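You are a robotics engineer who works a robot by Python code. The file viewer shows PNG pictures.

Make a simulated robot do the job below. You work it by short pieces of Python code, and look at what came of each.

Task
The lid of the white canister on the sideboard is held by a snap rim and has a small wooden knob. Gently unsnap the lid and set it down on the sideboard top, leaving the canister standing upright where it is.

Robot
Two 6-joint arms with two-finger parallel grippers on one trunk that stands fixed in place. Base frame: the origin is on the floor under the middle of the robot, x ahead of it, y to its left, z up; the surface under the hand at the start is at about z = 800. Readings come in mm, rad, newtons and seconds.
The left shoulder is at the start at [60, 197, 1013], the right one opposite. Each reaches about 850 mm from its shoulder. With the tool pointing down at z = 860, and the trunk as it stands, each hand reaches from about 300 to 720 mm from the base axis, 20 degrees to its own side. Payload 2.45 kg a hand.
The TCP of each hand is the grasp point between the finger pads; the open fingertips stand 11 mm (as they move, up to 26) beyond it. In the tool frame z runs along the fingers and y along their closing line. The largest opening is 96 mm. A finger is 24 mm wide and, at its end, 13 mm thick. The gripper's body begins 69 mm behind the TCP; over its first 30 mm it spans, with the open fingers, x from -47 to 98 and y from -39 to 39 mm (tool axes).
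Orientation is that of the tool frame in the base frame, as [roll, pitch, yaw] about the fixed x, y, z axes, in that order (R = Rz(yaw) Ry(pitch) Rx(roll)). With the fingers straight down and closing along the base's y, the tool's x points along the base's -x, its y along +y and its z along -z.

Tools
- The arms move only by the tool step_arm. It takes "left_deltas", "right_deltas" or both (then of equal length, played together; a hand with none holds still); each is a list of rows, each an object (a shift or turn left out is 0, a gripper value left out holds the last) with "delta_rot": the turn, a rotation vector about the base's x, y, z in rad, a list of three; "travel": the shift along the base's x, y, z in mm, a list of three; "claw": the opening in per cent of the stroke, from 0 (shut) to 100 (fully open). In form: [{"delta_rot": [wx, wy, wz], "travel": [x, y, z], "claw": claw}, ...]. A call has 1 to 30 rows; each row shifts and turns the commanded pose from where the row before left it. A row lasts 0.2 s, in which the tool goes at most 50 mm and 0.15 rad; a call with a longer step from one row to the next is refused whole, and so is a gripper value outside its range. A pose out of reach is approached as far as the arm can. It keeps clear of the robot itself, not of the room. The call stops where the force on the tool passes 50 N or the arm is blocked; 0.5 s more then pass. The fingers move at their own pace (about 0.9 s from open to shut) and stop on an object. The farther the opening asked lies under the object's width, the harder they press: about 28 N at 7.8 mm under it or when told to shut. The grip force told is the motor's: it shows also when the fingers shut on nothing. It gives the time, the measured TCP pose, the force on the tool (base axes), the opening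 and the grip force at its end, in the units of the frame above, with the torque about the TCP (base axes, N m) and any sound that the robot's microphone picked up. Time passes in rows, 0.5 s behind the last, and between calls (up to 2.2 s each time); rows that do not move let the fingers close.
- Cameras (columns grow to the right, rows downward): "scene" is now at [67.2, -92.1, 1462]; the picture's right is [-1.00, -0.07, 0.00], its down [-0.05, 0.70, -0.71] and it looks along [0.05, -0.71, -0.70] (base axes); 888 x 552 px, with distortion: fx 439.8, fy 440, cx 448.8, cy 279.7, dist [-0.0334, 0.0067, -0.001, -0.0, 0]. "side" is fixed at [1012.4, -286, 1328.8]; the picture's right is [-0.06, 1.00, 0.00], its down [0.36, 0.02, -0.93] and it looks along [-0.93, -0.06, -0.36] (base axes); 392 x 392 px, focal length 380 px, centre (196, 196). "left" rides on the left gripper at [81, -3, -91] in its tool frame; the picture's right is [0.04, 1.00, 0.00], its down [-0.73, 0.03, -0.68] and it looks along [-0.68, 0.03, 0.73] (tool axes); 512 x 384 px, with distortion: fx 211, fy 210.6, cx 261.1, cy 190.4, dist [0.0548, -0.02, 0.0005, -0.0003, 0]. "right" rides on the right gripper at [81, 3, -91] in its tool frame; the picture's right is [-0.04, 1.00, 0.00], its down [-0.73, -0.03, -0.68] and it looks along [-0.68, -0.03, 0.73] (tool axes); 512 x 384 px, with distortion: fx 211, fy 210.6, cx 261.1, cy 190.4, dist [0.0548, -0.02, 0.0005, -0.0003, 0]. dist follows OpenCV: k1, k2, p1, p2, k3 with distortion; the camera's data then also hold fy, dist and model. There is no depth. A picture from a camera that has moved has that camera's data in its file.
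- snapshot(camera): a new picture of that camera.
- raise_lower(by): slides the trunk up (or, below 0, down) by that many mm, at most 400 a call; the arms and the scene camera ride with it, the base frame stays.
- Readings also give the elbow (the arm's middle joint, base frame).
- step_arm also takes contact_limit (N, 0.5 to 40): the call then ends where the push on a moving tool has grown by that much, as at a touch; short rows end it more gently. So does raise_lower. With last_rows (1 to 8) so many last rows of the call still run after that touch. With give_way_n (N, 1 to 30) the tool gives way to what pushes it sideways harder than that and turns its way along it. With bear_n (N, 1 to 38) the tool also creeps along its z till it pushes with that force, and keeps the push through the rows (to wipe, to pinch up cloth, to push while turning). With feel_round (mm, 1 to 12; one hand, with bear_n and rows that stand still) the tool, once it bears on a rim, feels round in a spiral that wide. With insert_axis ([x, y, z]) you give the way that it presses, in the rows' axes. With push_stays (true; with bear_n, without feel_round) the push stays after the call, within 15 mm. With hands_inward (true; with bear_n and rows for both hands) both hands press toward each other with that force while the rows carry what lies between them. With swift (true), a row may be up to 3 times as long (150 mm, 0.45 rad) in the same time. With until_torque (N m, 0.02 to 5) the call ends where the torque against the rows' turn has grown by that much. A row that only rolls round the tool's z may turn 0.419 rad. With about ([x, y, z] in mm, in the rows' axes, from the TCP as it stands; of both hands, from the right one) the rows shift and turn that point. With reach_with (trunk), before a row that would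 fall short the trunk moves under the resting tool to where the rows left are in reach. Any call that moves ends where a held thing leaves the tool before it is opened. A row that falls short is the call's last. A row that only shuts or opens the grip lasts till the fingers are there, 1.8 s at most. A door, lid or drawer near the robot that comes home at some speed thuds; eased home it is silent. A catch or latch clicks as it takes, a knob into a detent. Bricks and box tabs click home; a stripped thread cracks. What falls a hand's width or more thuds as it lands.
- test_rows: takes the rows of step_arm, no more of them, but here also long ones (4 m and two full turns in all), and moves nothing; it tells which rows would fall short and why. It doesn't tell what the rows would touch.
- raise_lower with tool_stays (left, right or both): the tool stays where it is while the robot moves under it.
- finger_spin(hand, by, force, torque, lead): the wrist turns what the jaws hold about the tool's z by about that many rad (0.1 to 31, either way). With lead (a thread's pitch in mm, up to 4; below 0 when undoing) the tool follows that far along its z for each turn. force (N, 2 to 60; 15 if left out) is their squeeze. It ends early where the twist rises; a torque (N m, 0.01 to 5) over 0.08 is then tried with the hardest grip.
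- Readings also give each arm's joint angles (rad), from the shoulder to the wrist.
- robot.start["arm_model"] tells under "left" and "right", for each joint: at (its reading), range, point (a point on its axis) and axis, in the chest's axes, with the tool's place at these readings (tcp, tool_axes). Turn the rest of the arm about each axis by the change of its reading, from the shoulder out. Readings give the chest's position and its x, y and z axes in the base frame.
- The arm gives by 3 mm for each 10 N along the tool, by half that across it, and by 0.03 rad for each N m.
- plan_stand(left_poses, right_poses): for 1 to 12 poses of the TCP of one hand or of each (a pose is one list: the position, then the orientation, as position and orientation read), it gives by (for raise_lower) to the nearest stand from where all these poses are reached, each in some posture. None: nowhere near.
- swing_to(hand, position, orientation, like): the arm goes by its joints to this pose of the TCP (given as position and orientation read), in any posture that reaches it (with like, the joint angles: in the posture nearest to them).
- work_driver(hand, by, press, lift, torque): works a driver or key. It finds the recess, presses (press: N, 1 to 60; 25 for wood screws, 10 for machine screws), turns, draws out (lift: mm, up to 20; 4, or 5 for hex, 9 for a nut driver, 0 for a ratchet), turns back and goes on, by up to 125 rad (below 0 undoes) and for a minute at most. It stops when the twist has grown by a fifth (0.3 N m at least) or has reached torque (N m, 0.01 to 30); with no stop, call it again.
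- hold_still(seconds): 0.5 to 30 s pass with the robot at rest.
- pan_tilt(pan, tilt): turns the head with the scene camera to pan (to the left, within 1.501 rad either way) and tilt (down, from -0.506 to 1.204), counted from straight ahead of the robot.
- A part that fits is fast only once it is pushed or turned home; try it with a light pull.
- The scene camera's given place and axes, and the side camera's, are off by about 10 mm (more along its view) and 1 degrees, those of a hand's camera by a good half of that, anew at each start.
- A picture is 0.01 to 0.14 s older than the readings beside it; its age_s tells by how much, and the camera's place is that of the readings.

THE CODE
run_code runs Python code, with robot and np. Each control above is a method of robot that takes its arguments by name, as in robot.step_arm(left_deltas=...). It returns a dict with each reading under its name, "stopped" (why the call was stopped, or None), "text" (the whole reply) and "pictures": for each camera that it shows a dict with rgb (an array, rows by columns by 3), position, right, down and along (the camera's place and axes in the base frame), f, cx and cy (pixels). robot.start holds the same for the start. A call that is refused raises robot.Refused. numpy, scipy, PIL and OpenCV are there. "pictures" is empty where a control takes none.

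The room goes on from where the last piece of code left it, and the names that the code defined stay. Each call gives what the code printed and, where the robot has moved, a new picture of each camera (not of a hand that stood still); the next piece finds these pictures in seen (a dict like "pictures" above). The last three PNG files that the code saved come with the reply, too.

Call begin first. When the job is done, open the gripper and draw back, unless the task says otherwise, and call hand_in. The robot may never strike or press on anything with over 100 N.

Request:
begin()

```text
The code runs in /workdir/runs/start0.
time: 0.0
left_position: [431.6, -71.0, 1136.1]
left_orientation: [-3.141, 0.002, -3.14]
left_force: [0.1, 0.2, -0.7]
left_ft_torque: [-0.02, 0.01, 0.0]
left_width: 95.9
left_gripper_force: 0.1
left_joint angles: [-0.785, 0.679, 0.0, 1.028, -0.248, 1.681, 0.789]
left_elbow: [228.6, 121.2, 1293.4]
right_position: [341.3, -478.3, 1065.3]
right_orientation: [3.141, 0.0, -3.141]
right_force: [0.3, -0.1, 1.1]
right_ft_torque: [0.02, -0.01, -0.01]
right_width: 96.1
right_gripper_force: 0.0
right_joint angles: [0.545, 0.016, 0.0, 1.604, -0.305, 1.344, -0.501]
right_elbow: [94.2, -333.3, 1316.8]
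trunk travel left (down, up): [-488.0, 102.0]
chest position: [0.8, 1.4, 1010.1]
chest axes: [[1.0, -0.0002, -0.0004], [0.0002, 1.0, 0.0], [0.0004, 0.0, 1.0]]
head pan, tilt: [-1.499, 0.78]
at 0 s; pictures: scene, right, left, side
```

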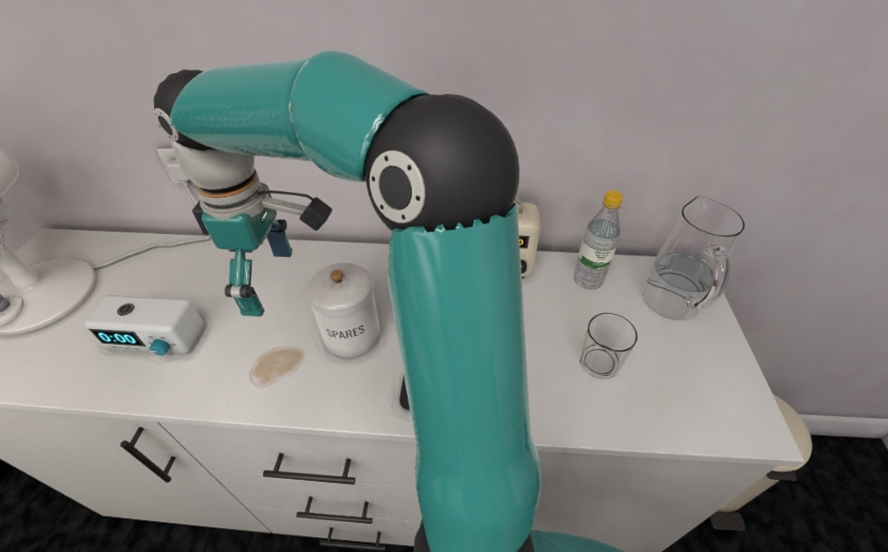

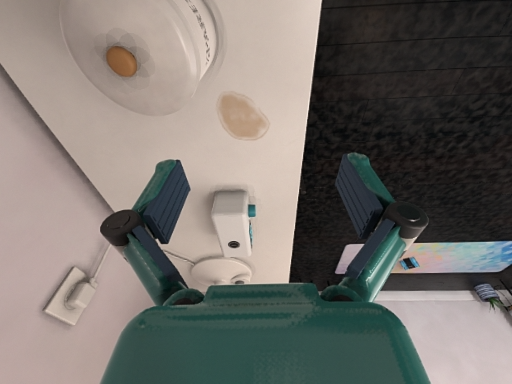

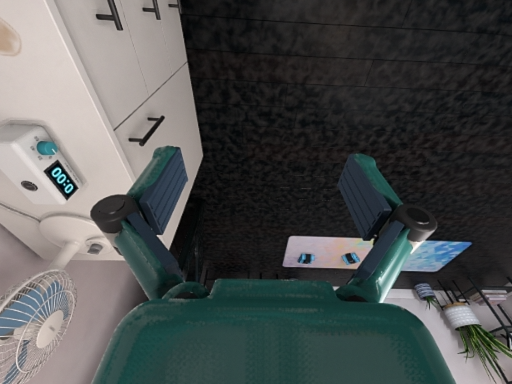

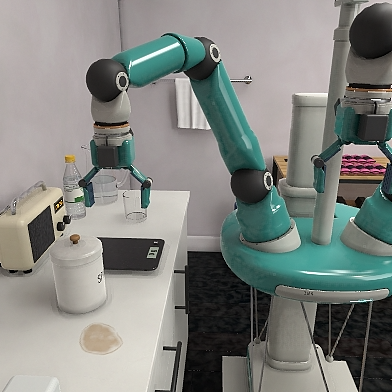

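```python
import cv2
from PIL import Image
print(robot.start.keys())
for k,v in robot.start.items():
    if k not in('pictures','text'): print(k,v)
for c,p in robot.start['pictures'].items():
    print(c,{k:(v if k!='rgb' else v.shape) for k,v in p.items()})
P=robot.start['pictures']
def crop(p,x0,y0,x1,y1,s,name):
    im=Image.fromarray(p['rgb']).crop((x0,y0,x1,y1)).resize((int((x1-x0)*s),int((y1-y0)*s)),Image.LANCZOS); im.save(name)
crop(P['scene'],260,230,440,400,5,'a.png')
crop(P['side'],0,170,200,370,5,'b.png')
crop(P['right'],30,0,290,160,4,'c.png')
```

```text
dict_keys(['stopped', 'text', 'time', 'left_position', 'left_orientation', 'left_force', 'left_ft_torque', 'left_width', 'left_gripper_force', 'left_joint angles', 'left_elbow', 'right_position', 'right_orientation', 'right_force', 'right_ft_torque', 'right_width', 'right_gripper_force', 'right_joint angles', 'right_elbow', 'trunk travel left (down, up)', 'chest position', 'chest axes', 'head pan, tilt', 'pictures', 'arm_model'])
stopped None
time 0.0
left_position [431.6, -71.0, 1136.1]
left_orientation [-3.141, 0.002, -3.14]
left_force [0.1, 0.2, -0.7]
left_ft_torque [-0.02, 0.01, 0.0]
left_width 95.9
left_gripper_force 0.1
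left_joint angles [-0.785, 0.679, 0.0, 1.028, -0.248, 1.681, 0.789]
left_elbow [228.6, 121.2, 1293.4]
right_position [341.3, -478.3, 1065.3]
right_orientation [3.141, 0.0, -3.141]
right_force [0.3, -0.1, 1.1]
right_ft_torque [0.02, -0.01, -0.01]
right_width 96.1
right_gripper_force 0.0
right_joint angles [0.545, 0.016, 0.0, 1.604, -0.305, 1.344, -0.501]
right_elbow [94.2, -333.3, 1316.8]
trunk travel left (down, up) [-488.0, 102.0]
chest position [0.8, 1.4, 1010.1]
chest axes [[1.0, -0.0002, -0.0004], [0.0002, 1.0, 0.0], [0.0004, 0.0, 1.0]]
head pan, tilt [-1.499, 0.78]
arm_model {'left': {'at': [-0.7847, 0.67963, 0.0, 1.02835, -0.24784, 1.68058, 0.78889], 'range': [[-2.25147, 2.25147], [-1.46608, 2.05949], [0.0, 0.0], [0.03491, 2.56563], [-2.86234, 2.86234], [-2.00713, 2.00713], [-3.00197, 3.00197]], 'point': [[59.6, 143.0, -147.0], [59.5, 197.2, 1.5], [104.2, 182.1, 90.2], [227.8, 120.9, 282.9], [295.2, 65.4, 327.3], [431.2, -71.2, 349.0], [431.3, -71.2, 279.0]], 'axis': [[-0.0004, 0.3429, 0.9394], [0.7067, 0.6647, -0.2423], [0.0, 0.0, 0.0], [0.7067, 0.6647, -0.2423], [-0.7009, 0.7044, -0.1118], [0.7088, 0.7054, 0.0014], [-0.0026, 0.0006, 1.0]], 'slides': [False, False, False, False, False, False, False], 'tcp': [431.7, -71.3, 127.4], 'tool_axes': [[-1.0, -0.0012, -0.0026], [-0.0012, 1.0, -0.0006], [0.0026, -0.0006, -1.0]]}, 'right': {'at': [0.54454, 0.01606, 0.0, 1.60466, -0.30561, 1.34443, -0.50178], 'range': [[-2.25147, 2.25147], [-1.46608, 2.05949], [0.0, 0.0], [0.03491, 2.56563], [-2.86234, 2.86234], [-2.00713, 2.00713], [-3.00197, 3.00197]], 'point': [[59.6, -142.9, -147.0], [59.5, -197.2, 1.5], [60.9, -232.4, 95.6], [94.4, -331.6, 308.2], [173.8, -387.4, 320.8], [339.6, -478.4, 277.3], [339.6, -478.4, 207.3]], 'axis': [[0.0004, 0.3429, -0.9394], [0.5178, 0.8035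, 0.2935], [0.0, 0.0, 0.0], [0.5178, 0.8035, 0.2935], [0.8544, -0.4689, -0.2239], [0.4811, 0.8767, 0.0003], [0.0006, 0.0, -1.0]], 'slides': [False, False, False, False, False, False, False], 'tcp': [339.7, -478.3, 55.7], 'tool_axes': [[-1.0, 0.0002, -0.0006], [0.0002, 1.0, 0.0], [0.0006, 0.0, -1.0]]}}
scene {'position': array([  67.2,  -92.1, 1462. ]), 'right': array([-9.975e-01, -7.060e-02,  4.000e-04]), 'down': array([-0.0499,  0.7017, -0.7107]), 'along': array([ 0.0498, -0.709 , -0.7035]), 'f': 439.8, 'cx': 448.8, 'cy': 279.7, 'fy': 440.0, 'dist': array([-0.0334,  0.0067, -0.001 , -0.    ,  0.    ]), 'model': 'radial', 'age_s': 0.041, 'rgb': (552, 888, 3)}
right {'position': array([ 259.3, -474.9, 1155. ]), 'right': array([0.0404, 0.9992, 0.002 ]), 'down': array([ 0.7346, -0.0311,  0.6779]), 'along': array([ 0.6773, -0.0259, -0.7352]), 'f': 211.0, 'cx': 261.1, 'cy': 190.4, 'fy': 210.6, 'dist': array([ 0.0548, -0.02  ,  0.0005, -0.0003,  0.    ]), 'model': 'radial', 'age_s': 0.046, 'rgb': (384, 512, 3)}
left {'position': array([ 351.4,  -73.4, 1227.3]), 'right': array([-0.0425,  0.9991, -0.0019]), 'down': array([0.732 , 0.0325, 0.6806]), 'along': array([ 0.68  ,  0.0275, -0.7326]), 'f': 211.0, 'cx': 261.1, 'cy': 190.4, 'fy': 210.6, 'dist': array([ 0.0548, -0.02  ,  0.0005, -0.0003,  0.    ]), 'model': 'radial', 'age_s': 0.045, 'rgb': (384, 512, 3)}
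side {'position': array([1012.4, -286. , 1328.8]), 'right': array([-0.0647,  0.9979,  0.    ]), 'down': array([ 0.3576,  0.0232, -0.9336]), 'along': array([-0.9316, -0.0604, -0.3584]), 'f': 380.5, 'cx': 196.0, 'cy': 196.0, 'age_s': 0.064, 'rgb': (392, 392, 3)}
at 0 s; pictures: a.png, b.png, c.png
```

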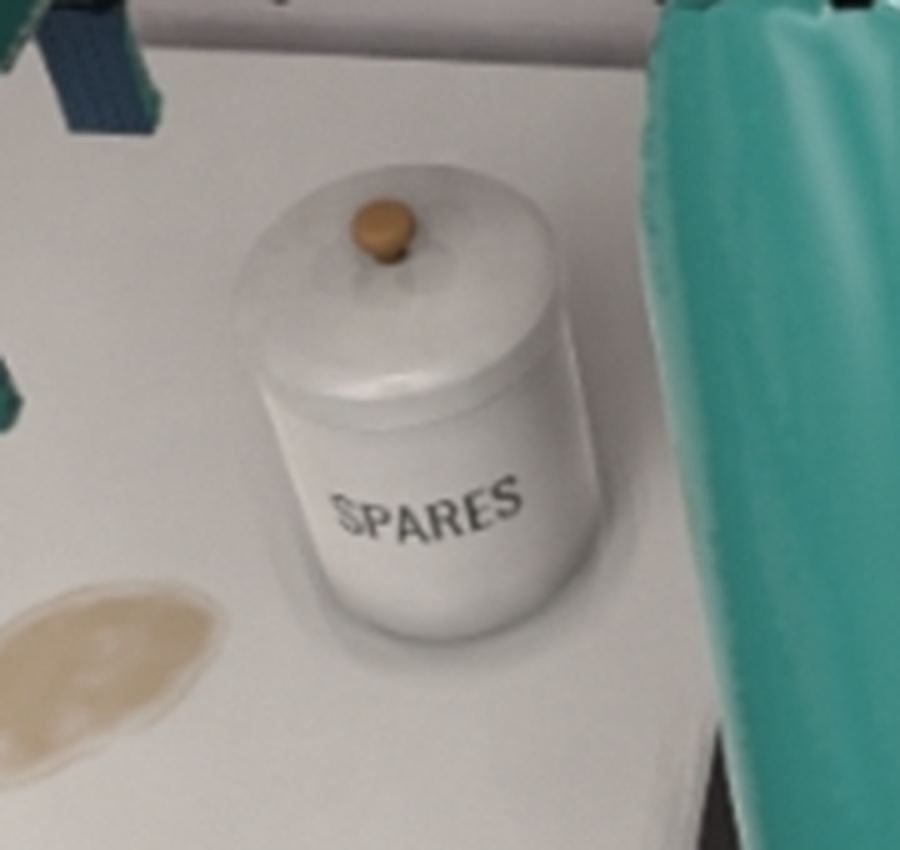

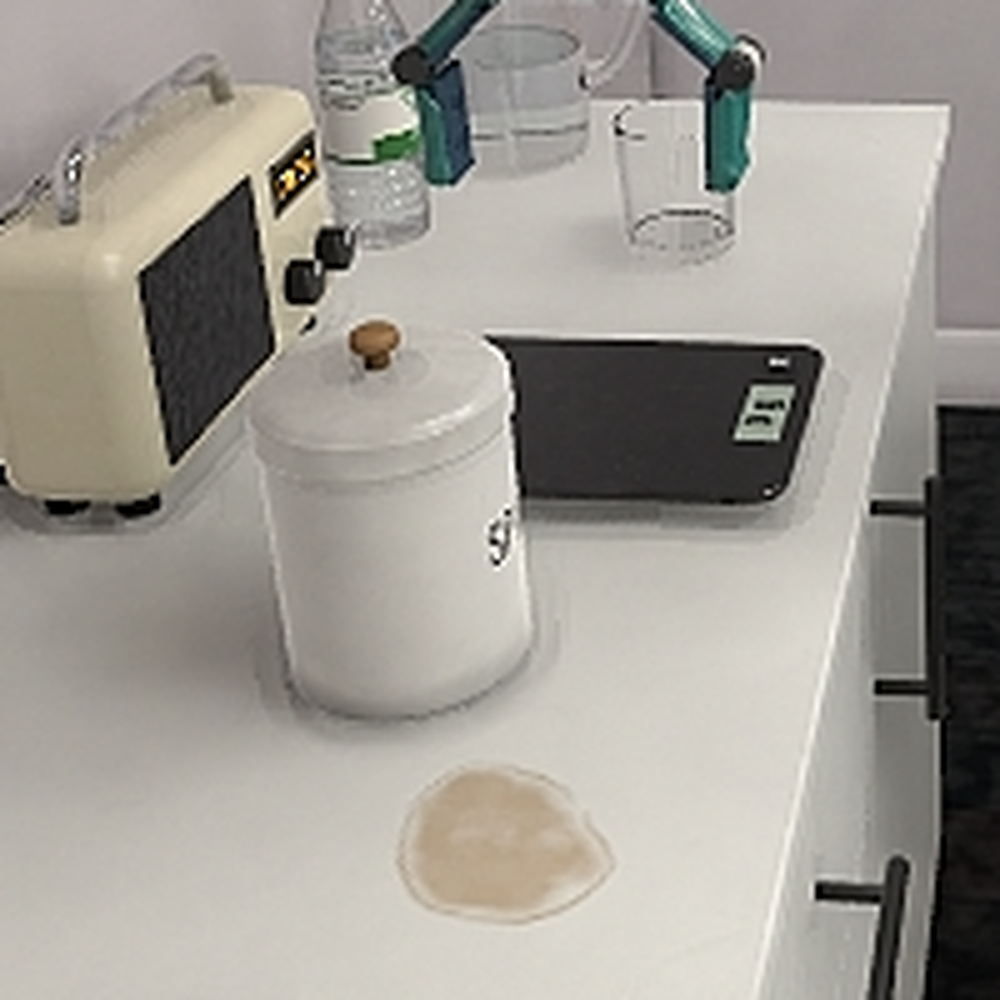

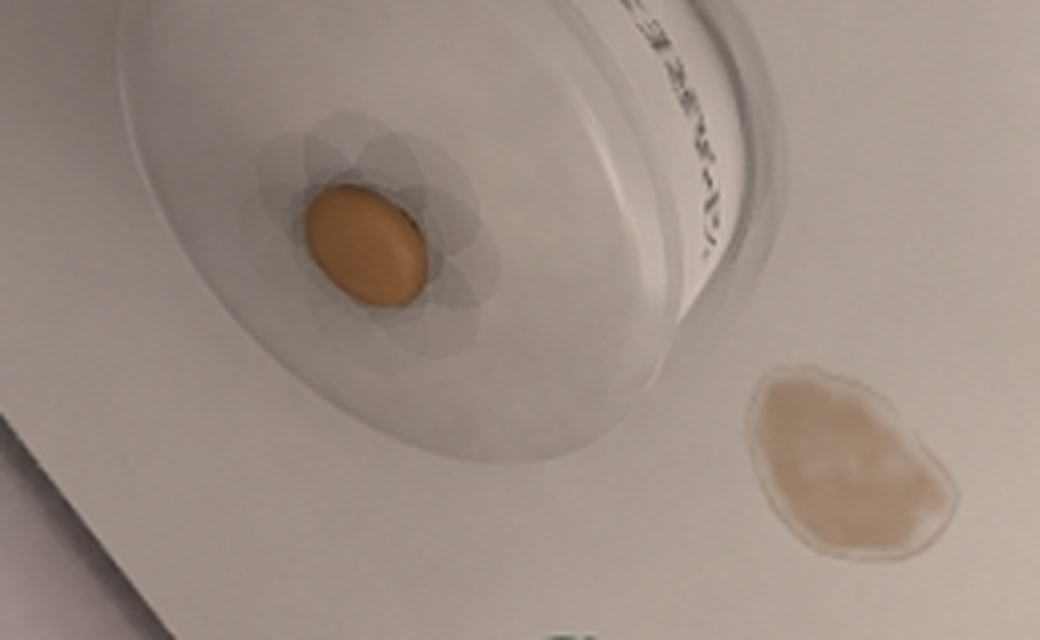

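```python
from scipy.spatial.transform import Rotation as Rot
def ray(p,u,v):
    K=np.array([[p['f'],0,p['cx']],[0,p.get('fy',p['f']),p['cy']],[0,0,1.]])
    d=np.array(p.get('dist',np.zeros(5)),float)
    xy=cv2.undistortPoints(np.array([[[u,v]]],float),K,d)[0,0]
    r=xy[0]*np.array(p['right'])+xy[1]*np.array(p['down'])+np.array(p['along'])
    return np.array(p['position'],float),r/np.linalg.norm(r)
def proj(p,X):
    X=np.atleast_2d(np.array(X,float))
    K=np.array([[p['f'],0,p['cx']],[0,p.get('fy',p['f']),p['cy']],[0,0,1.]])
    d=np.array(p.get('dist',np.zeros(5)),float)
    M=np.array([p['right'],p['down'],p['along']])
    Xc=(X-np.array(p['position']))@M.T
    uv,_=cv2.projectPoints(Xc,np.zeros(3),np.zeros(3),K,d)
    return uv[:,0]
def tri(rs):
    A=np.zeros((3,3));b=np.zeros(3)
    for o,d in rs:
        M=np.eye(3)-np.outer(d,d);A+=M;b+=M@o
    X=np.linalg.solve(A,b)
    return X,[float(np.linalg.norm(np.cross(X-o,d))) for o,d in rs]
def onz(p,u,v,z):
    o,d=ray(p,u,v);return o+d*(z-o[2])/d[2]
rs=[ray(P['scene'],260+384/5,230+225/5),ray(P['side'],375/5,170+338/5),ray(P['right'],30+366/4,245/4)]
print(tri(rs));print(tri(rs[:2]));print(tri(rs[1:]));print(tri(rs[::2]))
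# stain
rs=[ray(P['scene'],277,366),ray(P['side'],500/5,170+843/5),ray(P['right'],30+847/4,465/4)]
print('stain',tri(rs));print(tri(rs[:2]));print(tri(rs[1:]));print(tri(rs[::2]))
for nm,uv in dict(FL=(0,405),F2=(400,437),FR=(803,461),BR=(715,262),B=(300,240),BL=(45,229),timerFR=(190,357),timerBR=(205,325),glass=(600,362),bott=(588,280),scale=(402,405)).items():
    print(nm,onz(P['scene'],*uv,800).round())
for nm,uv in dict(scaleFR=(790/5,170+500/5),scaleBR=(825/5,170+350/5),scaleFL=(520/5,170+497/5),radio=(150/5,170+515/5),radio2=(60/5,170+515/5),canbot=(380/5,170+717/5),canL=(285/5,170+660/5),canR=(533/5,170+625/5)).items():
    print(nm,onz(P['side'],*uv,800).round())
```

```text
(array([ 293.85951442, -596.02360269,  951.24616364]), [7.611332138721364, 2.0125514145762557, 6.013452701523444])
(array([ 290.27273438, -599.59615732,  950.43433966]), [4.129146288732257, 4.12914628873239])
(array([ 297.79467442, -592.42855354,  950.87348785]), [1.1914036439825677, 1.1914036439826146])
(array([ 289.51323902, -585.99638623,  965.96908307]), [6.233918010500616, 6.233918010500435])
stain (array([ 413.99727306, -518.72506136,  789.31263356]), [5.917671550711198, 2.3874772025760107, 4.3992591917933055])
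(array([ 412.36824966, -521.91986933,  786.89620865]), [3.477970385792817, 3.4779703857926987])
(array([ 416.5977834, -516.0997878,  788.6370283]), [1.2860178401808773, 1.2860178401808648])
(array([ 405.28199183, -513.0576617 ,  807.4770842 ]), [2.677757882885126, 2.6777578828850457])
FL [ 854. -402.  800.]
F2 [ 166. -402.  800.]
FR [-457. -402.  800.]
BR [-481. -858.  800.]
B [ 474. -867.  800.]
BL [1128. -865.  800.]
timerFR [ 574. -524.  800.]
timerBR [ 581. -599.  800.]
glass [-174. -568.  800.]
bott [-184. -779.  800.]
scale [ 171. -458.  800.]
scaleFR [ 175. -438.  800.]
scaleBR [   9. -444.  800.]
scaleFL [ 181. -578.  800.]
radio [ 210. -760.  800.]
radio2 [ 212. -806.  800.]
canbot [ 357. -587.  800.]
canL [ 321. -644.  800.]
canR [ 288. -540.  800.]
at 0 s; pictures: none, as the robot has not moved
```

```python
state={k:v for k,v in robot.start.items()}
def Rm(o): return Rot.from_euler('xyz',o).as_matrix()
def upd(r):
    for k,v in r.items():
        if k!='pictures': state[k]=v
    return r
def rows_to(hand,pos=None,R=None,claw=None,step=30,rstep=0.12,n=None):
    p0=np.array(state[hand+'_position'],float);R0=Rm(state[hand+'_orientation'])
    d=np.zeros(3) if pos is None else np.array(pos,float)-p0
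    w=np.zeros(3) if R is None else Rot.from_matrix(R@R0.T).as_rotvec()
    if n is None: n=max(1,int(np.ceil(max(np.linalg.norm(d)/step,np.linalg.norm(w)/rstep))))
    row={'travel':(d/n).tolist(),'delta_rot':(w/n).tolist()}
    if claw is not None: row['claw']=claw
    return [dict(row) for _ in range(n)]
def show(r,hand):
    print(hand,'t',r.get('time'),'stop',r['stopped'],'pos',r[hand+'_position'],'ori',r[hand+'_orientation'],'F',r[hand+'_force'],'T',r[hand+'_ft_torque'],'w',r[hand+'_width'],'gf',r[hand+'_gripper_force'])
def go(hand,pos=None,R=None,claw=None,step=30,rstep=0.12,n=None,**kw):
    rows=rows_to(hand,pos,R,claw,step,rstep,n)
    r=upd(robot.step_arm(**{hand+'_deltas':rows},**kw));show(r,hand);return r
Rdown=Rm([np.pi,0,np.pi])
views=[]
r=go('right',[230,-593,1060],Rdown)
print(r['text'])
views.append(robot.snapshot(camera='right')['pictures']['right'])
Image.fromarray(views[-1]['rgb']).resize((1280,960),Image.LANCZOS).save('a.png')
```

```text
right t 2.3 stop None pos [228.4, -593.2, 1060.5] ori [3.141, 0.0, -3.141] F [-0.8, -0.2, 0.2] T [0.0, -0.01, 0.01] w 96.1 gf 0.1
time: 2.3
left_position: [431.7, -70.9, 1135.7]
left_orientation: [-3.141, 0.002, -3.14]
left_force: [0.2, -0.4, -0.7]
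left_ft_torque: [-0.02, 0.01, -0.03]
left_width: 95.9
left_gripper_force: 0.0
left_joint angles: [-0.784, 0.681, 0.0, 1.03, -0.248, 1.679, 0.789]
left_elbow: [228.6, 121.2, 1293.4]
right_position: [228.4, -593.2, 1060.5]
right_orientation: [3.141, 0.0, -3.141]
right_force: [-0.8, -0.2, 0.2]
right_ft_torque: [0.0, -0.01, 0.01]
right_width: 96.1
right_gripper_force: 0.1
right_joint angles: [1.028, 0.023, 0.0, 1.477, -0.183, 1.342, -1.014]
right_elbow: [84.2, -349.6, 1312.5]
right joints allow a turn about the tool's z of: [4.014, -1.92]
trunk travel left (down, up): [-488.0, 102.0]
chest position: [0.7, 1.3, 1010.1]
chest axes: [[1.0, -0.0002, -0.0004], [0.0002, 1.0, 0.0001], [0.0004, -0.0001, 1.0]]
head pan, tilt: [-1.499, 0.78]
at 2 s; pictures: scene, right, side, a.png
```

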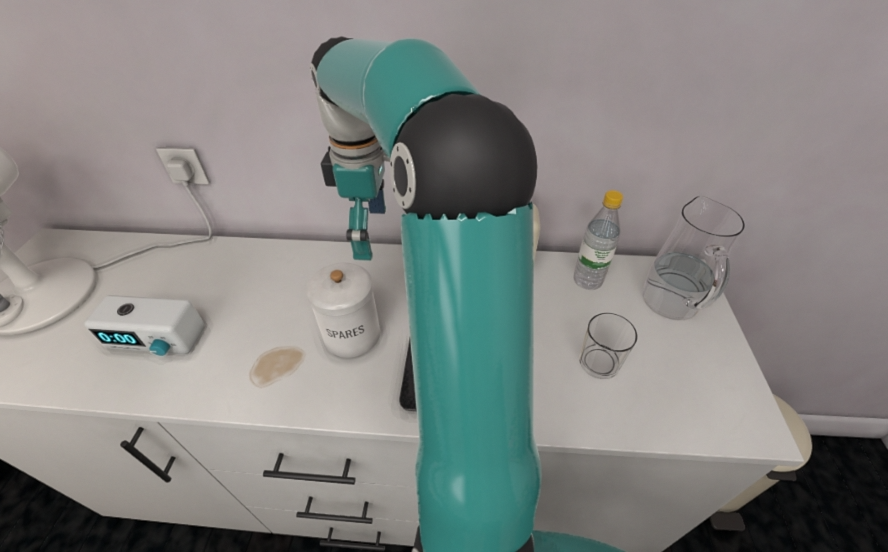

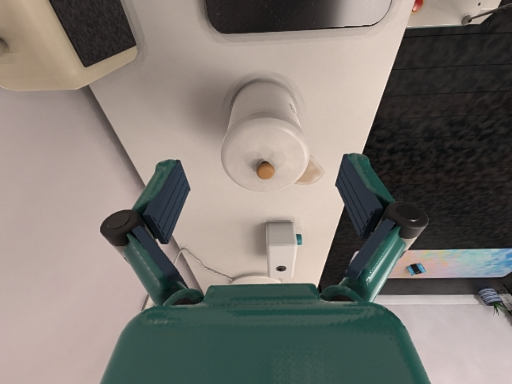

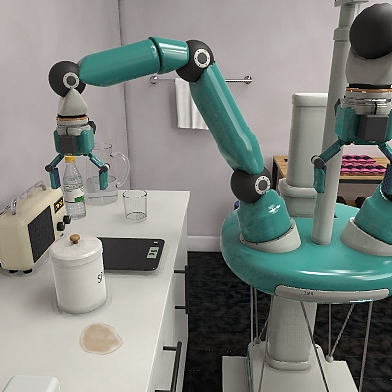

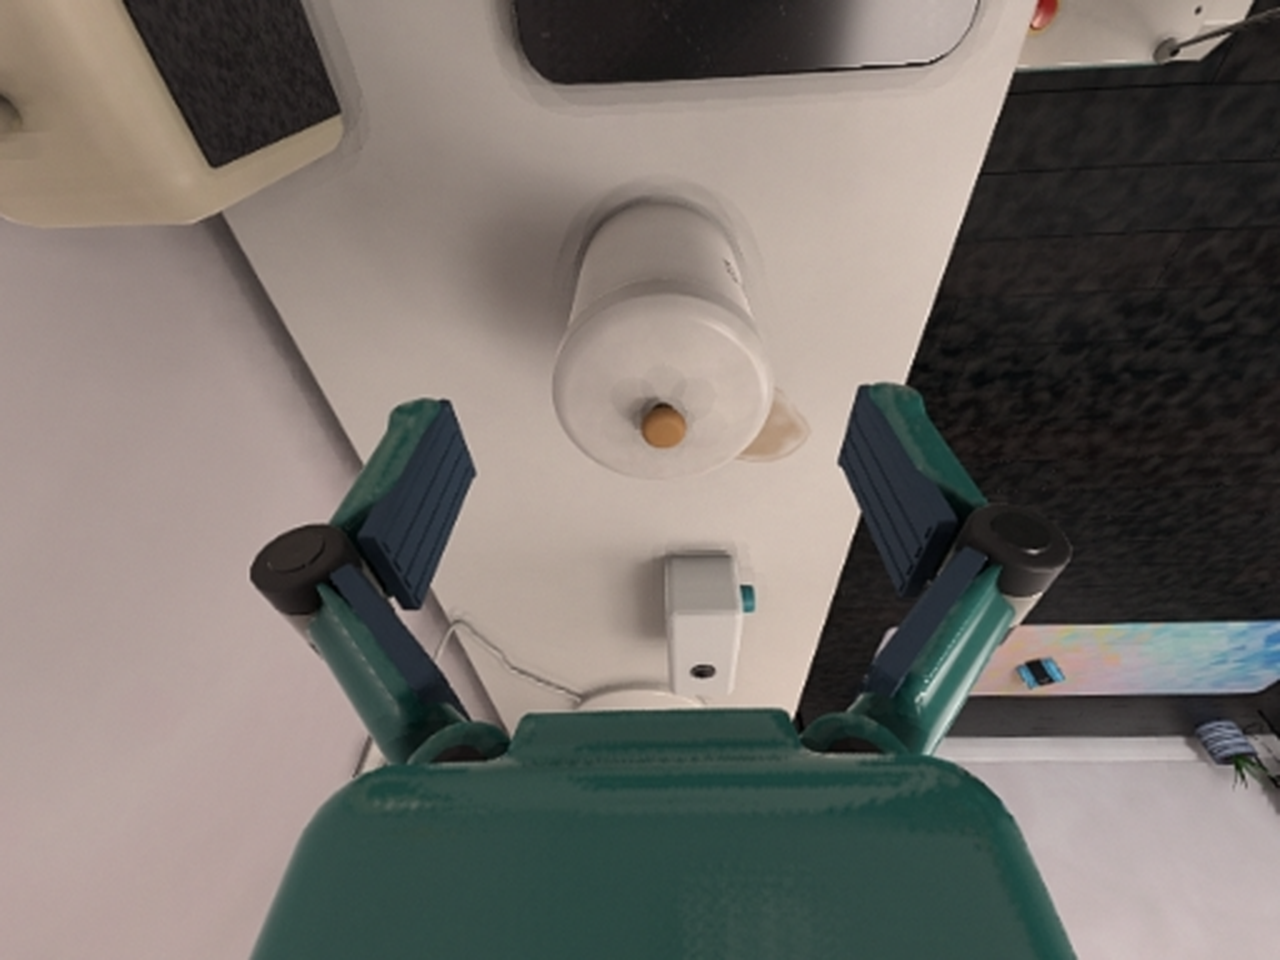

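```python
def snap(c): return robot.snapshot(camera=c)['pictures'][c]
go('right',[295,-593,1010],Rdown); views.append(snap('right'))
go('right',[220,-593,1000],Rdown); views.append(snap('right'))
Rz=lambda a:Rot.from_euler('z',a).as_matrix()
print(robot.test_rows(right_deltas=rows_to('right',[295,-510,1000],Rz(-np.pi/2)@Rdown,n=1))['text'])
go('right',[295,-510,1000],Rz(-np.pi/2)@Rdown); views.append(snap('right'))
for i,n in zip((1,2,3),'abc'):
    Image.fromarray(views[i]['rgb']).resize((1280,960),Image.LANCZOS).save(n+'.png')
```

```text
right t 3.5 stop None pos [294.6, -591.8, 1010.3] ori [3.141, -0.002, -3.141] F [0.3, 0.0, -0.4] T [-0.04, -0.01, -0.02] w 96.1 gf 0.1
right t 4.6 stop None pos [219.5, -593.9, 1001.0] ori [3.141, 0.001, -3.141] F [0.3, 0.0, -0.3] T [-0.01, 0.01, 0.0] w 96.1 gf 0.1
every row is in reach
right t 7.7 stop None pos [296.3, -510.3, 999.0] ori [-3.134, -0.003, 1.565] F [0.3, 0.0, -1.2] T [-0.01, 0.0, 0.02] w 96.1 gf 0.1
at 8 s; pictures: scene, right, side, a.png, b.png, c.png
```

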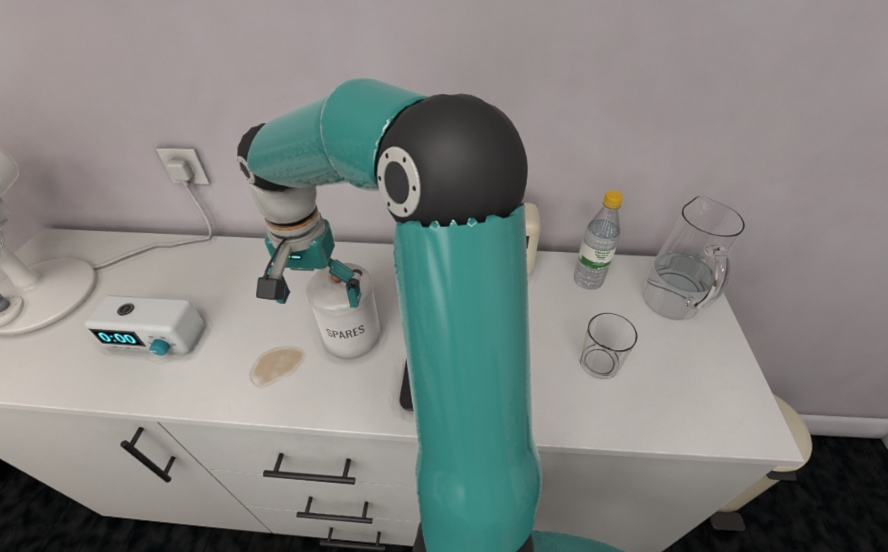

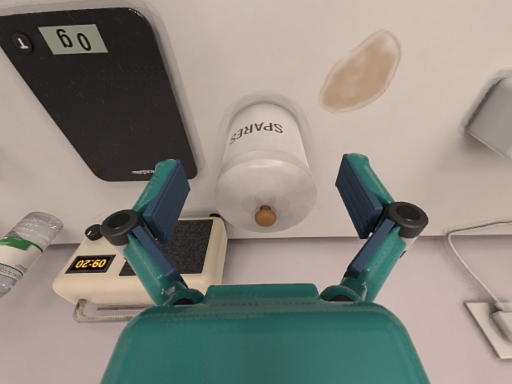

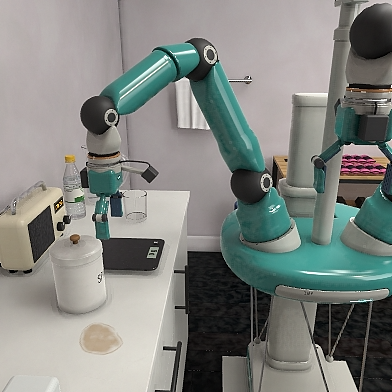

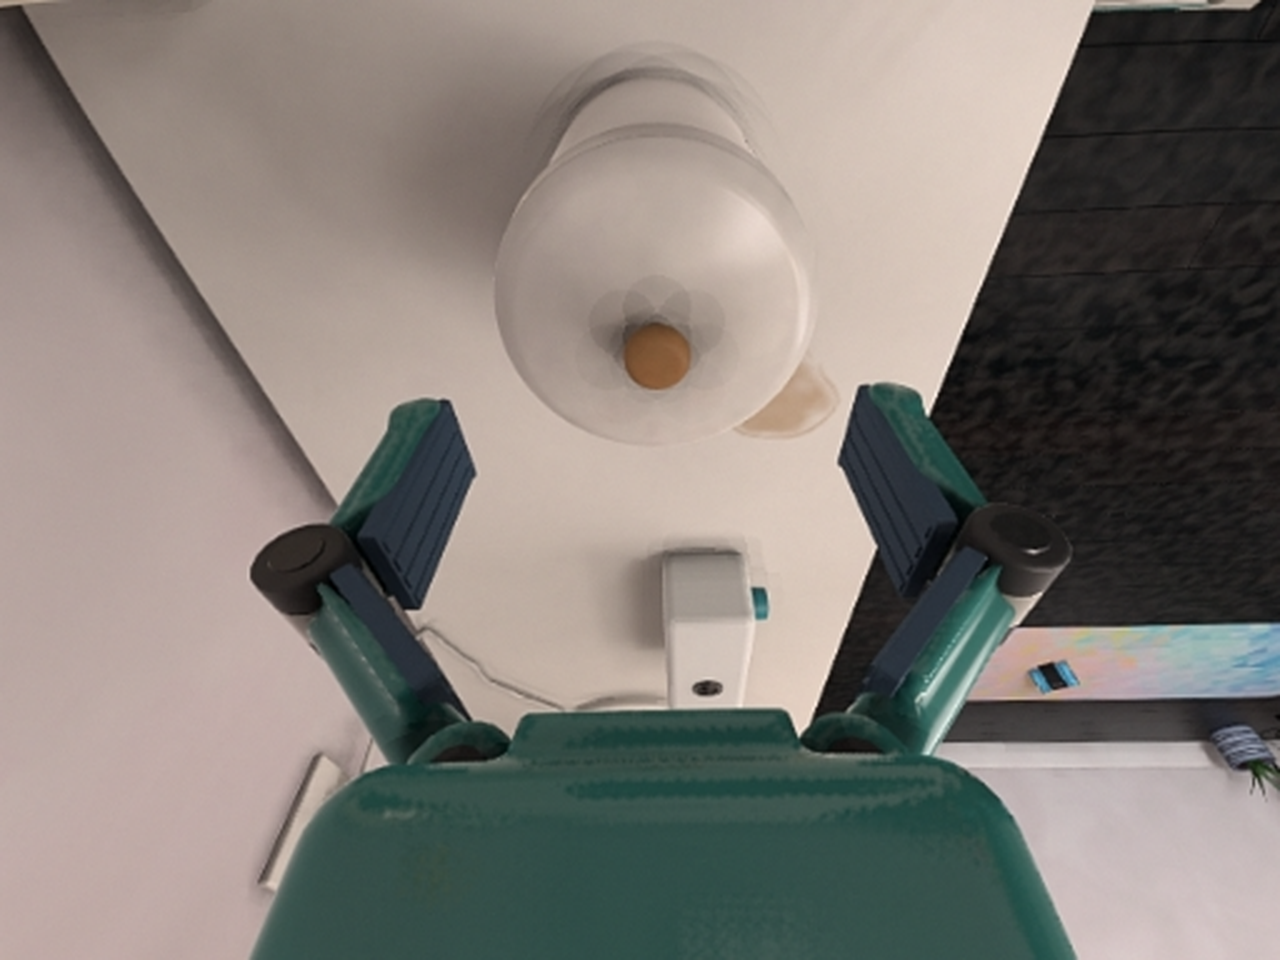

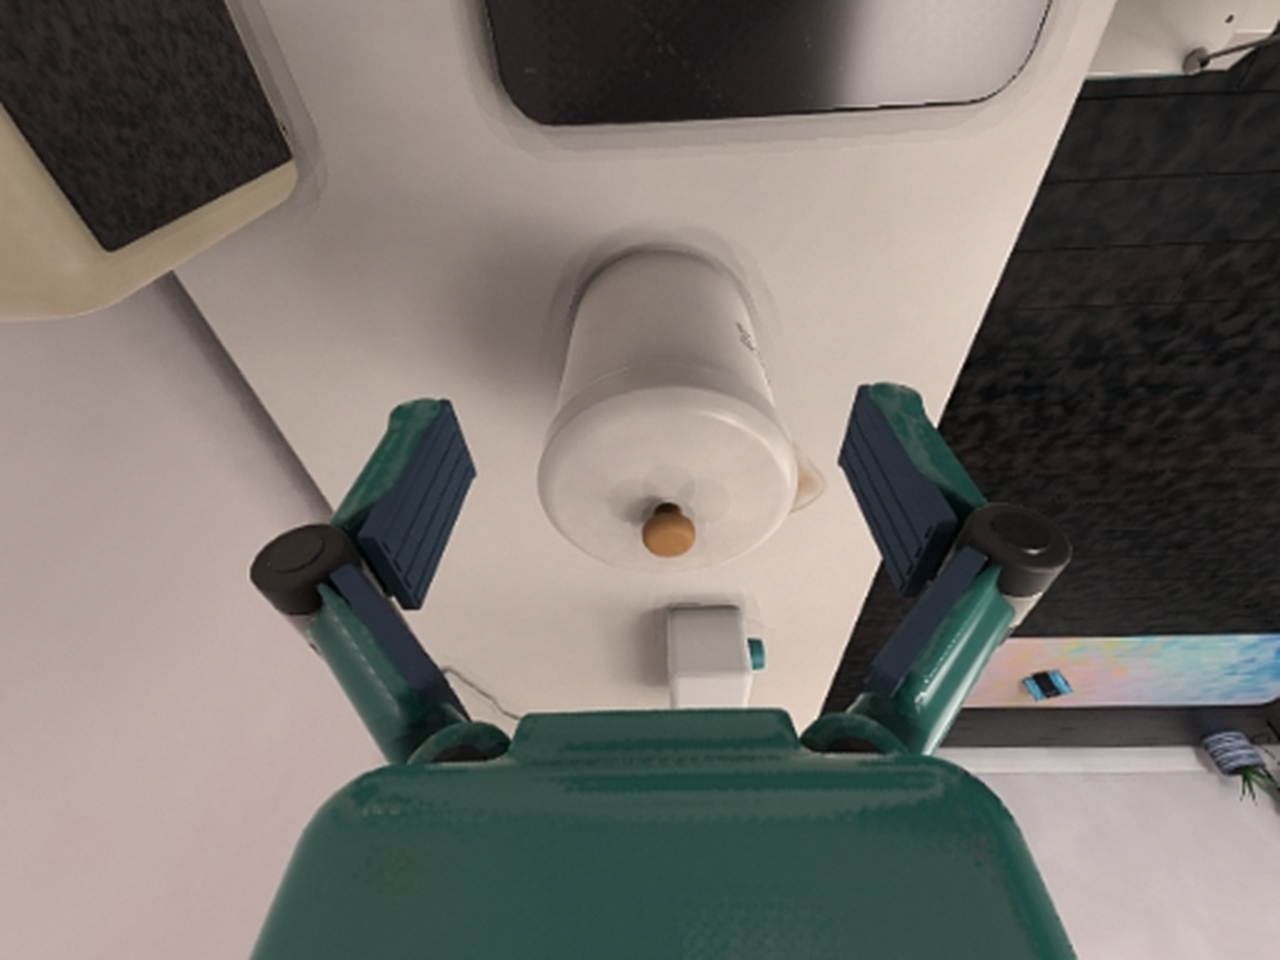

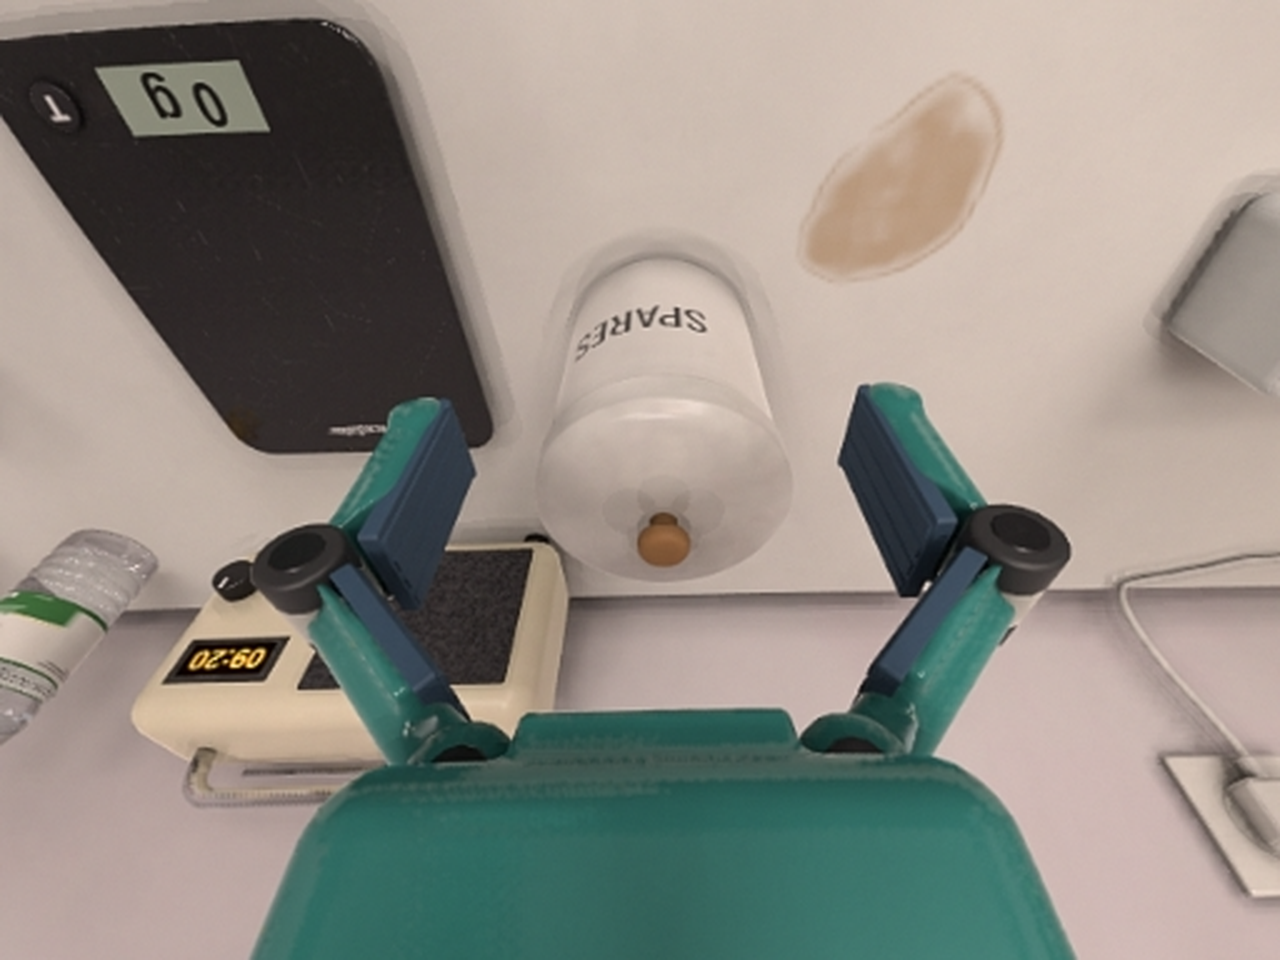

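```python
s=2.5
f=lambda u,v:((u+0.5)/s-0.5,(v+0.5)/s-0.5)
kn=[f(663,426),f(657,356),f(668,533),f(663,543)]
rs=[ray(v,*k) for v,k in zip(views,kn)]
print(tri(rs))
rs.append(ray(P['right'],30+366/4,245/4))
K0,res=tri(rs);print(K0,res)
# knob width
for v,w in zip(views,(45,67,53,53)):
    dep=(K0-v['position'])@v['along'];print('knob d',w/s/211*dep)
# lid silhouettes
from scipy.optimize import least_squares
lidpts={0:[(553,385),(775,385),(663,477),(590,458),(740,452)],1:[(495,290),(816,290),(660,444),(540,390),(770,395)],2:[(538,475),(797,475),(668,570),(580,542),(757,540)],3:[(537,485),(792,485),(663,580),(580,555),(750,553)]}
def res_lid(q):
    out=[]
    for i,pts in lidpts.items():
        for p in pts:
            X=onz(views[i],*f(*p),q[2]);out.append(np.hypot(X[0]-q[0],X[1]-q[1])-q[3])
    return out
o=least_squares(res_lid,[295,-593,925,55]);print(o.x,np.round(o.fun,1))
botpts={0:[(660,199),(610,217),(705,215)],1:[(655,77),(600,95),(715,97)],2:[(660,250),(600,273),(715,272)],3:[(660,257),(605,277),(715,277)]}
for z in (790,795,800,805):
    def res_b(q):
        out=[]
        for i,pts in botpts.items():
            for p in pts:
                X=onz(views[i],*f(*p),z);out.append(np.hypot(X[0]-q[0],X[1]-q[1])-q[2])
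        return out
    o2=least_squares(res_b,[295,-593,55]);print(z,o2.x,np.round(o2.fun,1))
# body tangents
for i,pts in {0:[(575,290),(745,290)],2:[(565,360),(765,360)],3:[(562,375),(762,375)]}.items():
    for p in pts:
        oo,d=ray(views[i],*f(*p));n=np.array([-d[1],d[0]]);n/=np.linalg.norm(n)
        print(i,(o.x[:2]-oo[:2])@n)
```

```text
(array([ 296.14972888, -591.35942706,  953.37597267]), [0.22461687587409562, 0.5282861913160173, 0.6361121938266098, 0.46116886835658033])
[ 296.66117673 -591.16868633  952.78767524] [0.36831599992527075, 0.7386971322957017, 0.6711433365214978, 0.7510295212529898, 1.2127781180554764]
knob d 21.006238168783817
knob d 21.122608491658358
knob d 20.849129639141474
knob d 20.941633188483987
[ 296.23568789 -591.30629266  930.36516671   53.76150548] [ 0.1  1.3 -0.5  1.6  1.   1.1 -0.9  0.4 -1.  -1.4 -0.1  0.5  1.1 -1.8
 -0.5 -0.4 -0.1  1.3 -0.8 -0.9]
790 [ 296.05534873 -592.21902309   50.75535849] [ 0.8  0.8  0.6  0.4  0.8  1.3 -2.2 -0.7 -3.3  0.9  1.3 -0.6]
795 [ 296.39784514 -592.06408598   52.03389821] [ 1.2  0.9  0.5 -0.   0.2  0.5 -1.4 -0.5 -3.3  1.3  1.4 -0.8]
800 [ 296.76641107 -591.91337749   53.35961361] [ 1.6  0.9  0.4 -0.5 -0.3 -0.3 -0.5 -0.3 -3.1  1.6  1.5 -1.1]
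805 [ 297.15858444 -591.76681503   54.72941876] [ 2.   1.   0.4 -0.9 -0.9 -1.   0.3  0.  -2.9  2.   1.5 -1.3]
0 53.75806953271937
0 -52.607463213086696
2 53.18408702976482
2 -53.798301703645365
3 53.889546943878294
3 -52.693583022027504
at 8 s; pictures: none, as the robot has not moved
```

```python
C=np.array([296.3,-591.3])
def Rside(az,pitch,camup=True):
    # tool z points along azimuth az, tilted down by pitch; closing line horizontal
    z=np.array([np.cos(az)*np.cos(pitch),np.sin(az)*np.cos(pitch),-np.sin(pitch)])
    x=np.array([0,0,1.])-z*z[2];x/=np.linalg.norm(x)
    if not camup:x=-x
    y=np.cross(z,x)
    return np.array([x,y,z]).T
def eul(R): return Rot.from_matrix(R).as_euler('xyz').tolist()
for azd in (-60,-73,-85,-95,-110):
    for pd in (0,10,20,30):
        az=np.radians(azd);R=Rside(az,np.radians(pd))
        pos=np.r_[C-33*np.array([np.cos(az),np.sin(az)]),875]
        try:
            r=robot.plan_stand(left_poses=[list(pos)+eul(R)])
            print(azd,pd,r['text'][:200].replace('\n',' | '))
        except robot.Refused as e: print(azd,pd,'ref',e)
```

```text
solution.py:74: UserWarning: Gimbal lock detected. Setting third angle to zero since it is not possible to uniquely determine all angles.
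-60 0 by: None
-60 10 by: None
-60 20 by: None
-60 30 by: None
-73 0 by: None
-73 10 by: None
-73 20 by: None
-73 30 by: None
-85 0 by: None
-85 10 by: None
-85 20 by: None
-85 30 by: None
-95 0 by: None
-95 10 by: None
-95 20 by: None
-95 30 by: None
-110 0 by: None
-110 10 by: None
-110 20 by: None
-110 30 by: None
at 8 s; pictures: scene, side
```

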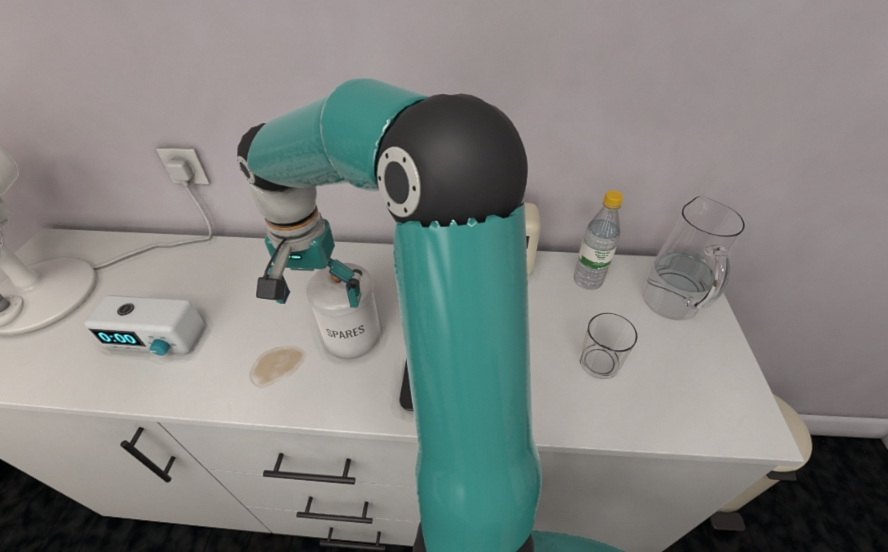

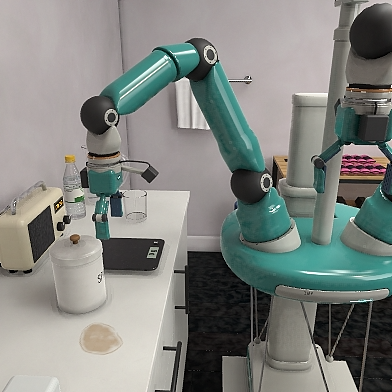

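```python
go('right',[296.3,-591.3,1005],Rdown,claw=36)
r=go('right',[296.3,-591.3,990],Rdown,claw=36)
v=snap('right');crop(v,160,90,360,290,5,'a.png')
crop(snap('side'),30,180,130,280,9,'b.png')
print(proj(v,K0))
```

```text
right t 10.9 stop None pos [297.0, -591.6, 1004.1] ori [3.138, 0.005, -3.139] F [0.2, -0.4, -0.3] T [-0.01, 0.04, 0.02] w 34.6 gf 0.0
right t 11.5 stop None pos [296.0, -590.5, 989.9] ori [3.139, 0.003, 3.138] F [-0.6, 0.4, 0.2] T [-0.03, 0.0, 0.01] w 34.6 gf 0.0
[[259.8965683  154.16167001]]
at 11 s; pictures: scene, right, side, a.png, b.png
```

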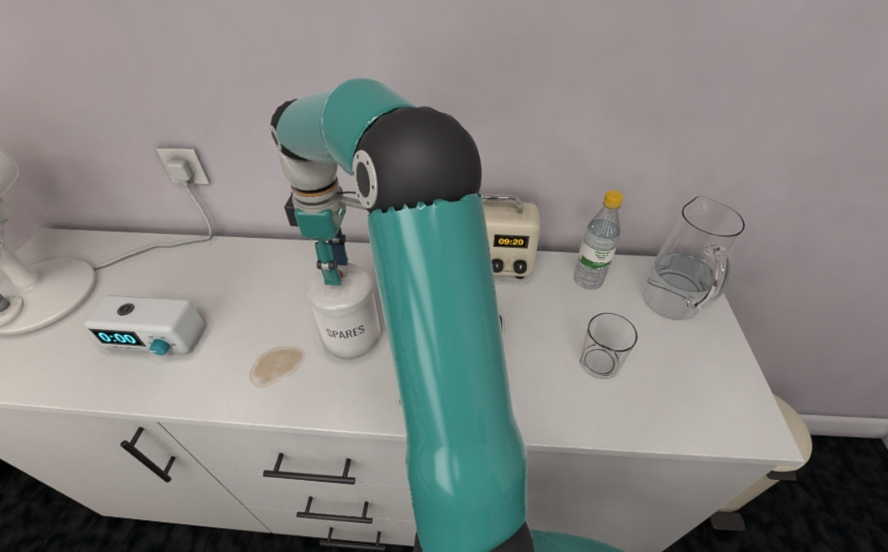

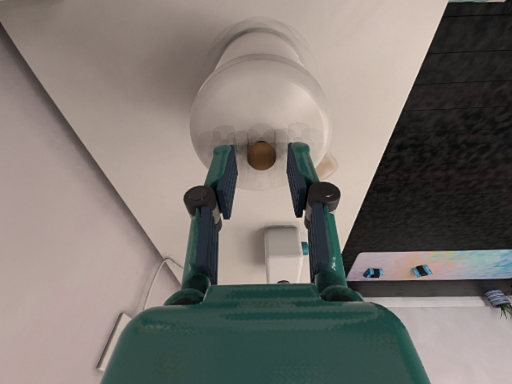

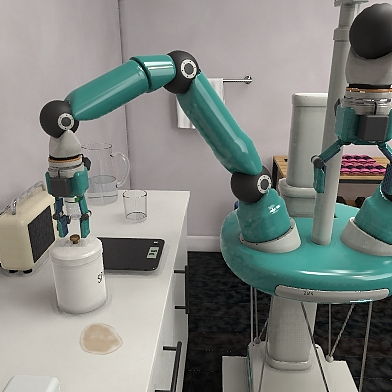

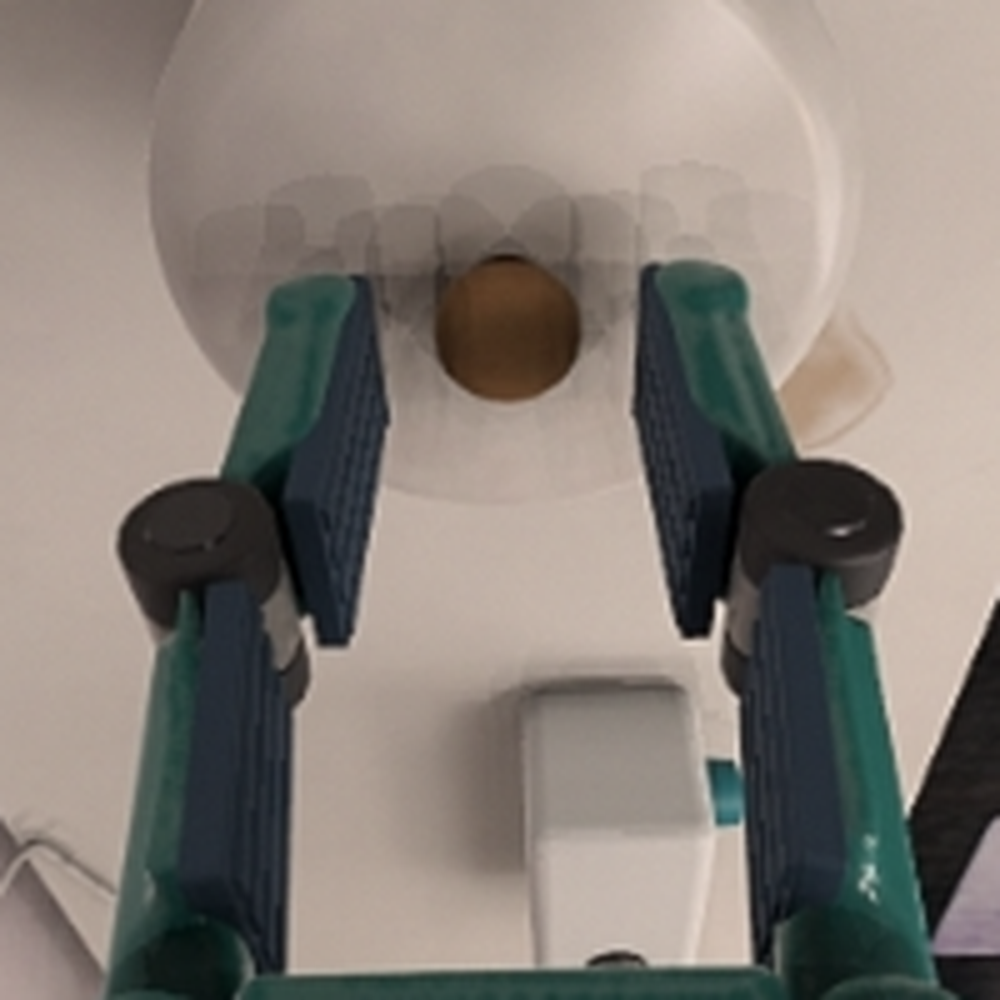

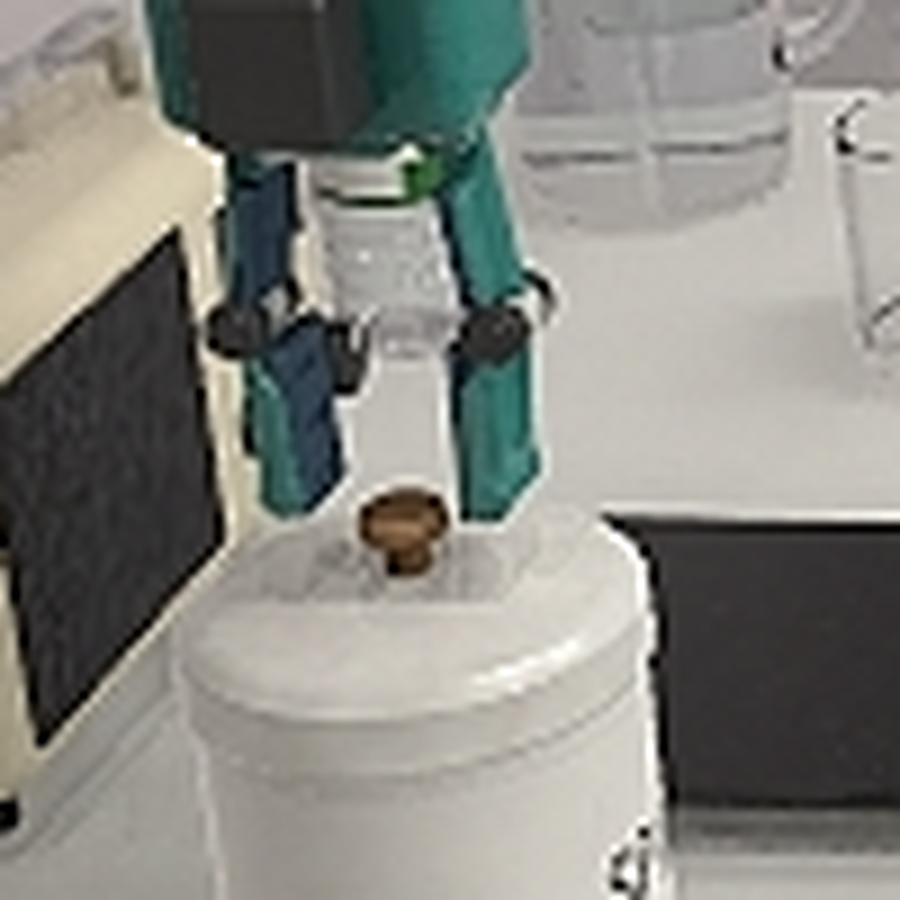

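```python
r=upd(robot.step_arm(right_deltas=[{'travel':[0,0,-4]}]*4+[{'travel':[0,0,-1.2]}]*16,contact_limit=2.0));show(r,'right')
v=snap('right');crop(v,160,90,360,290,5,'a.png')
crop(snap('side'),30,180,130,280,9,'b.png')
```

```text
right t 13.3 stop stopped in row 7 (right hand): the force on the tool changed by as much as was asked; the commanded pose now lies on the row's line, as far along as the tool got pos [296.1, -590.5, 974.2] ori [3.141, 0.003, 3.138] F [-0.8, 1.3, 1.5] T [-0.02, 0.01, -0.07] w 34.6 gf 0.0
at 13 s; pictures: scene, right, side, a.png, b.png
```

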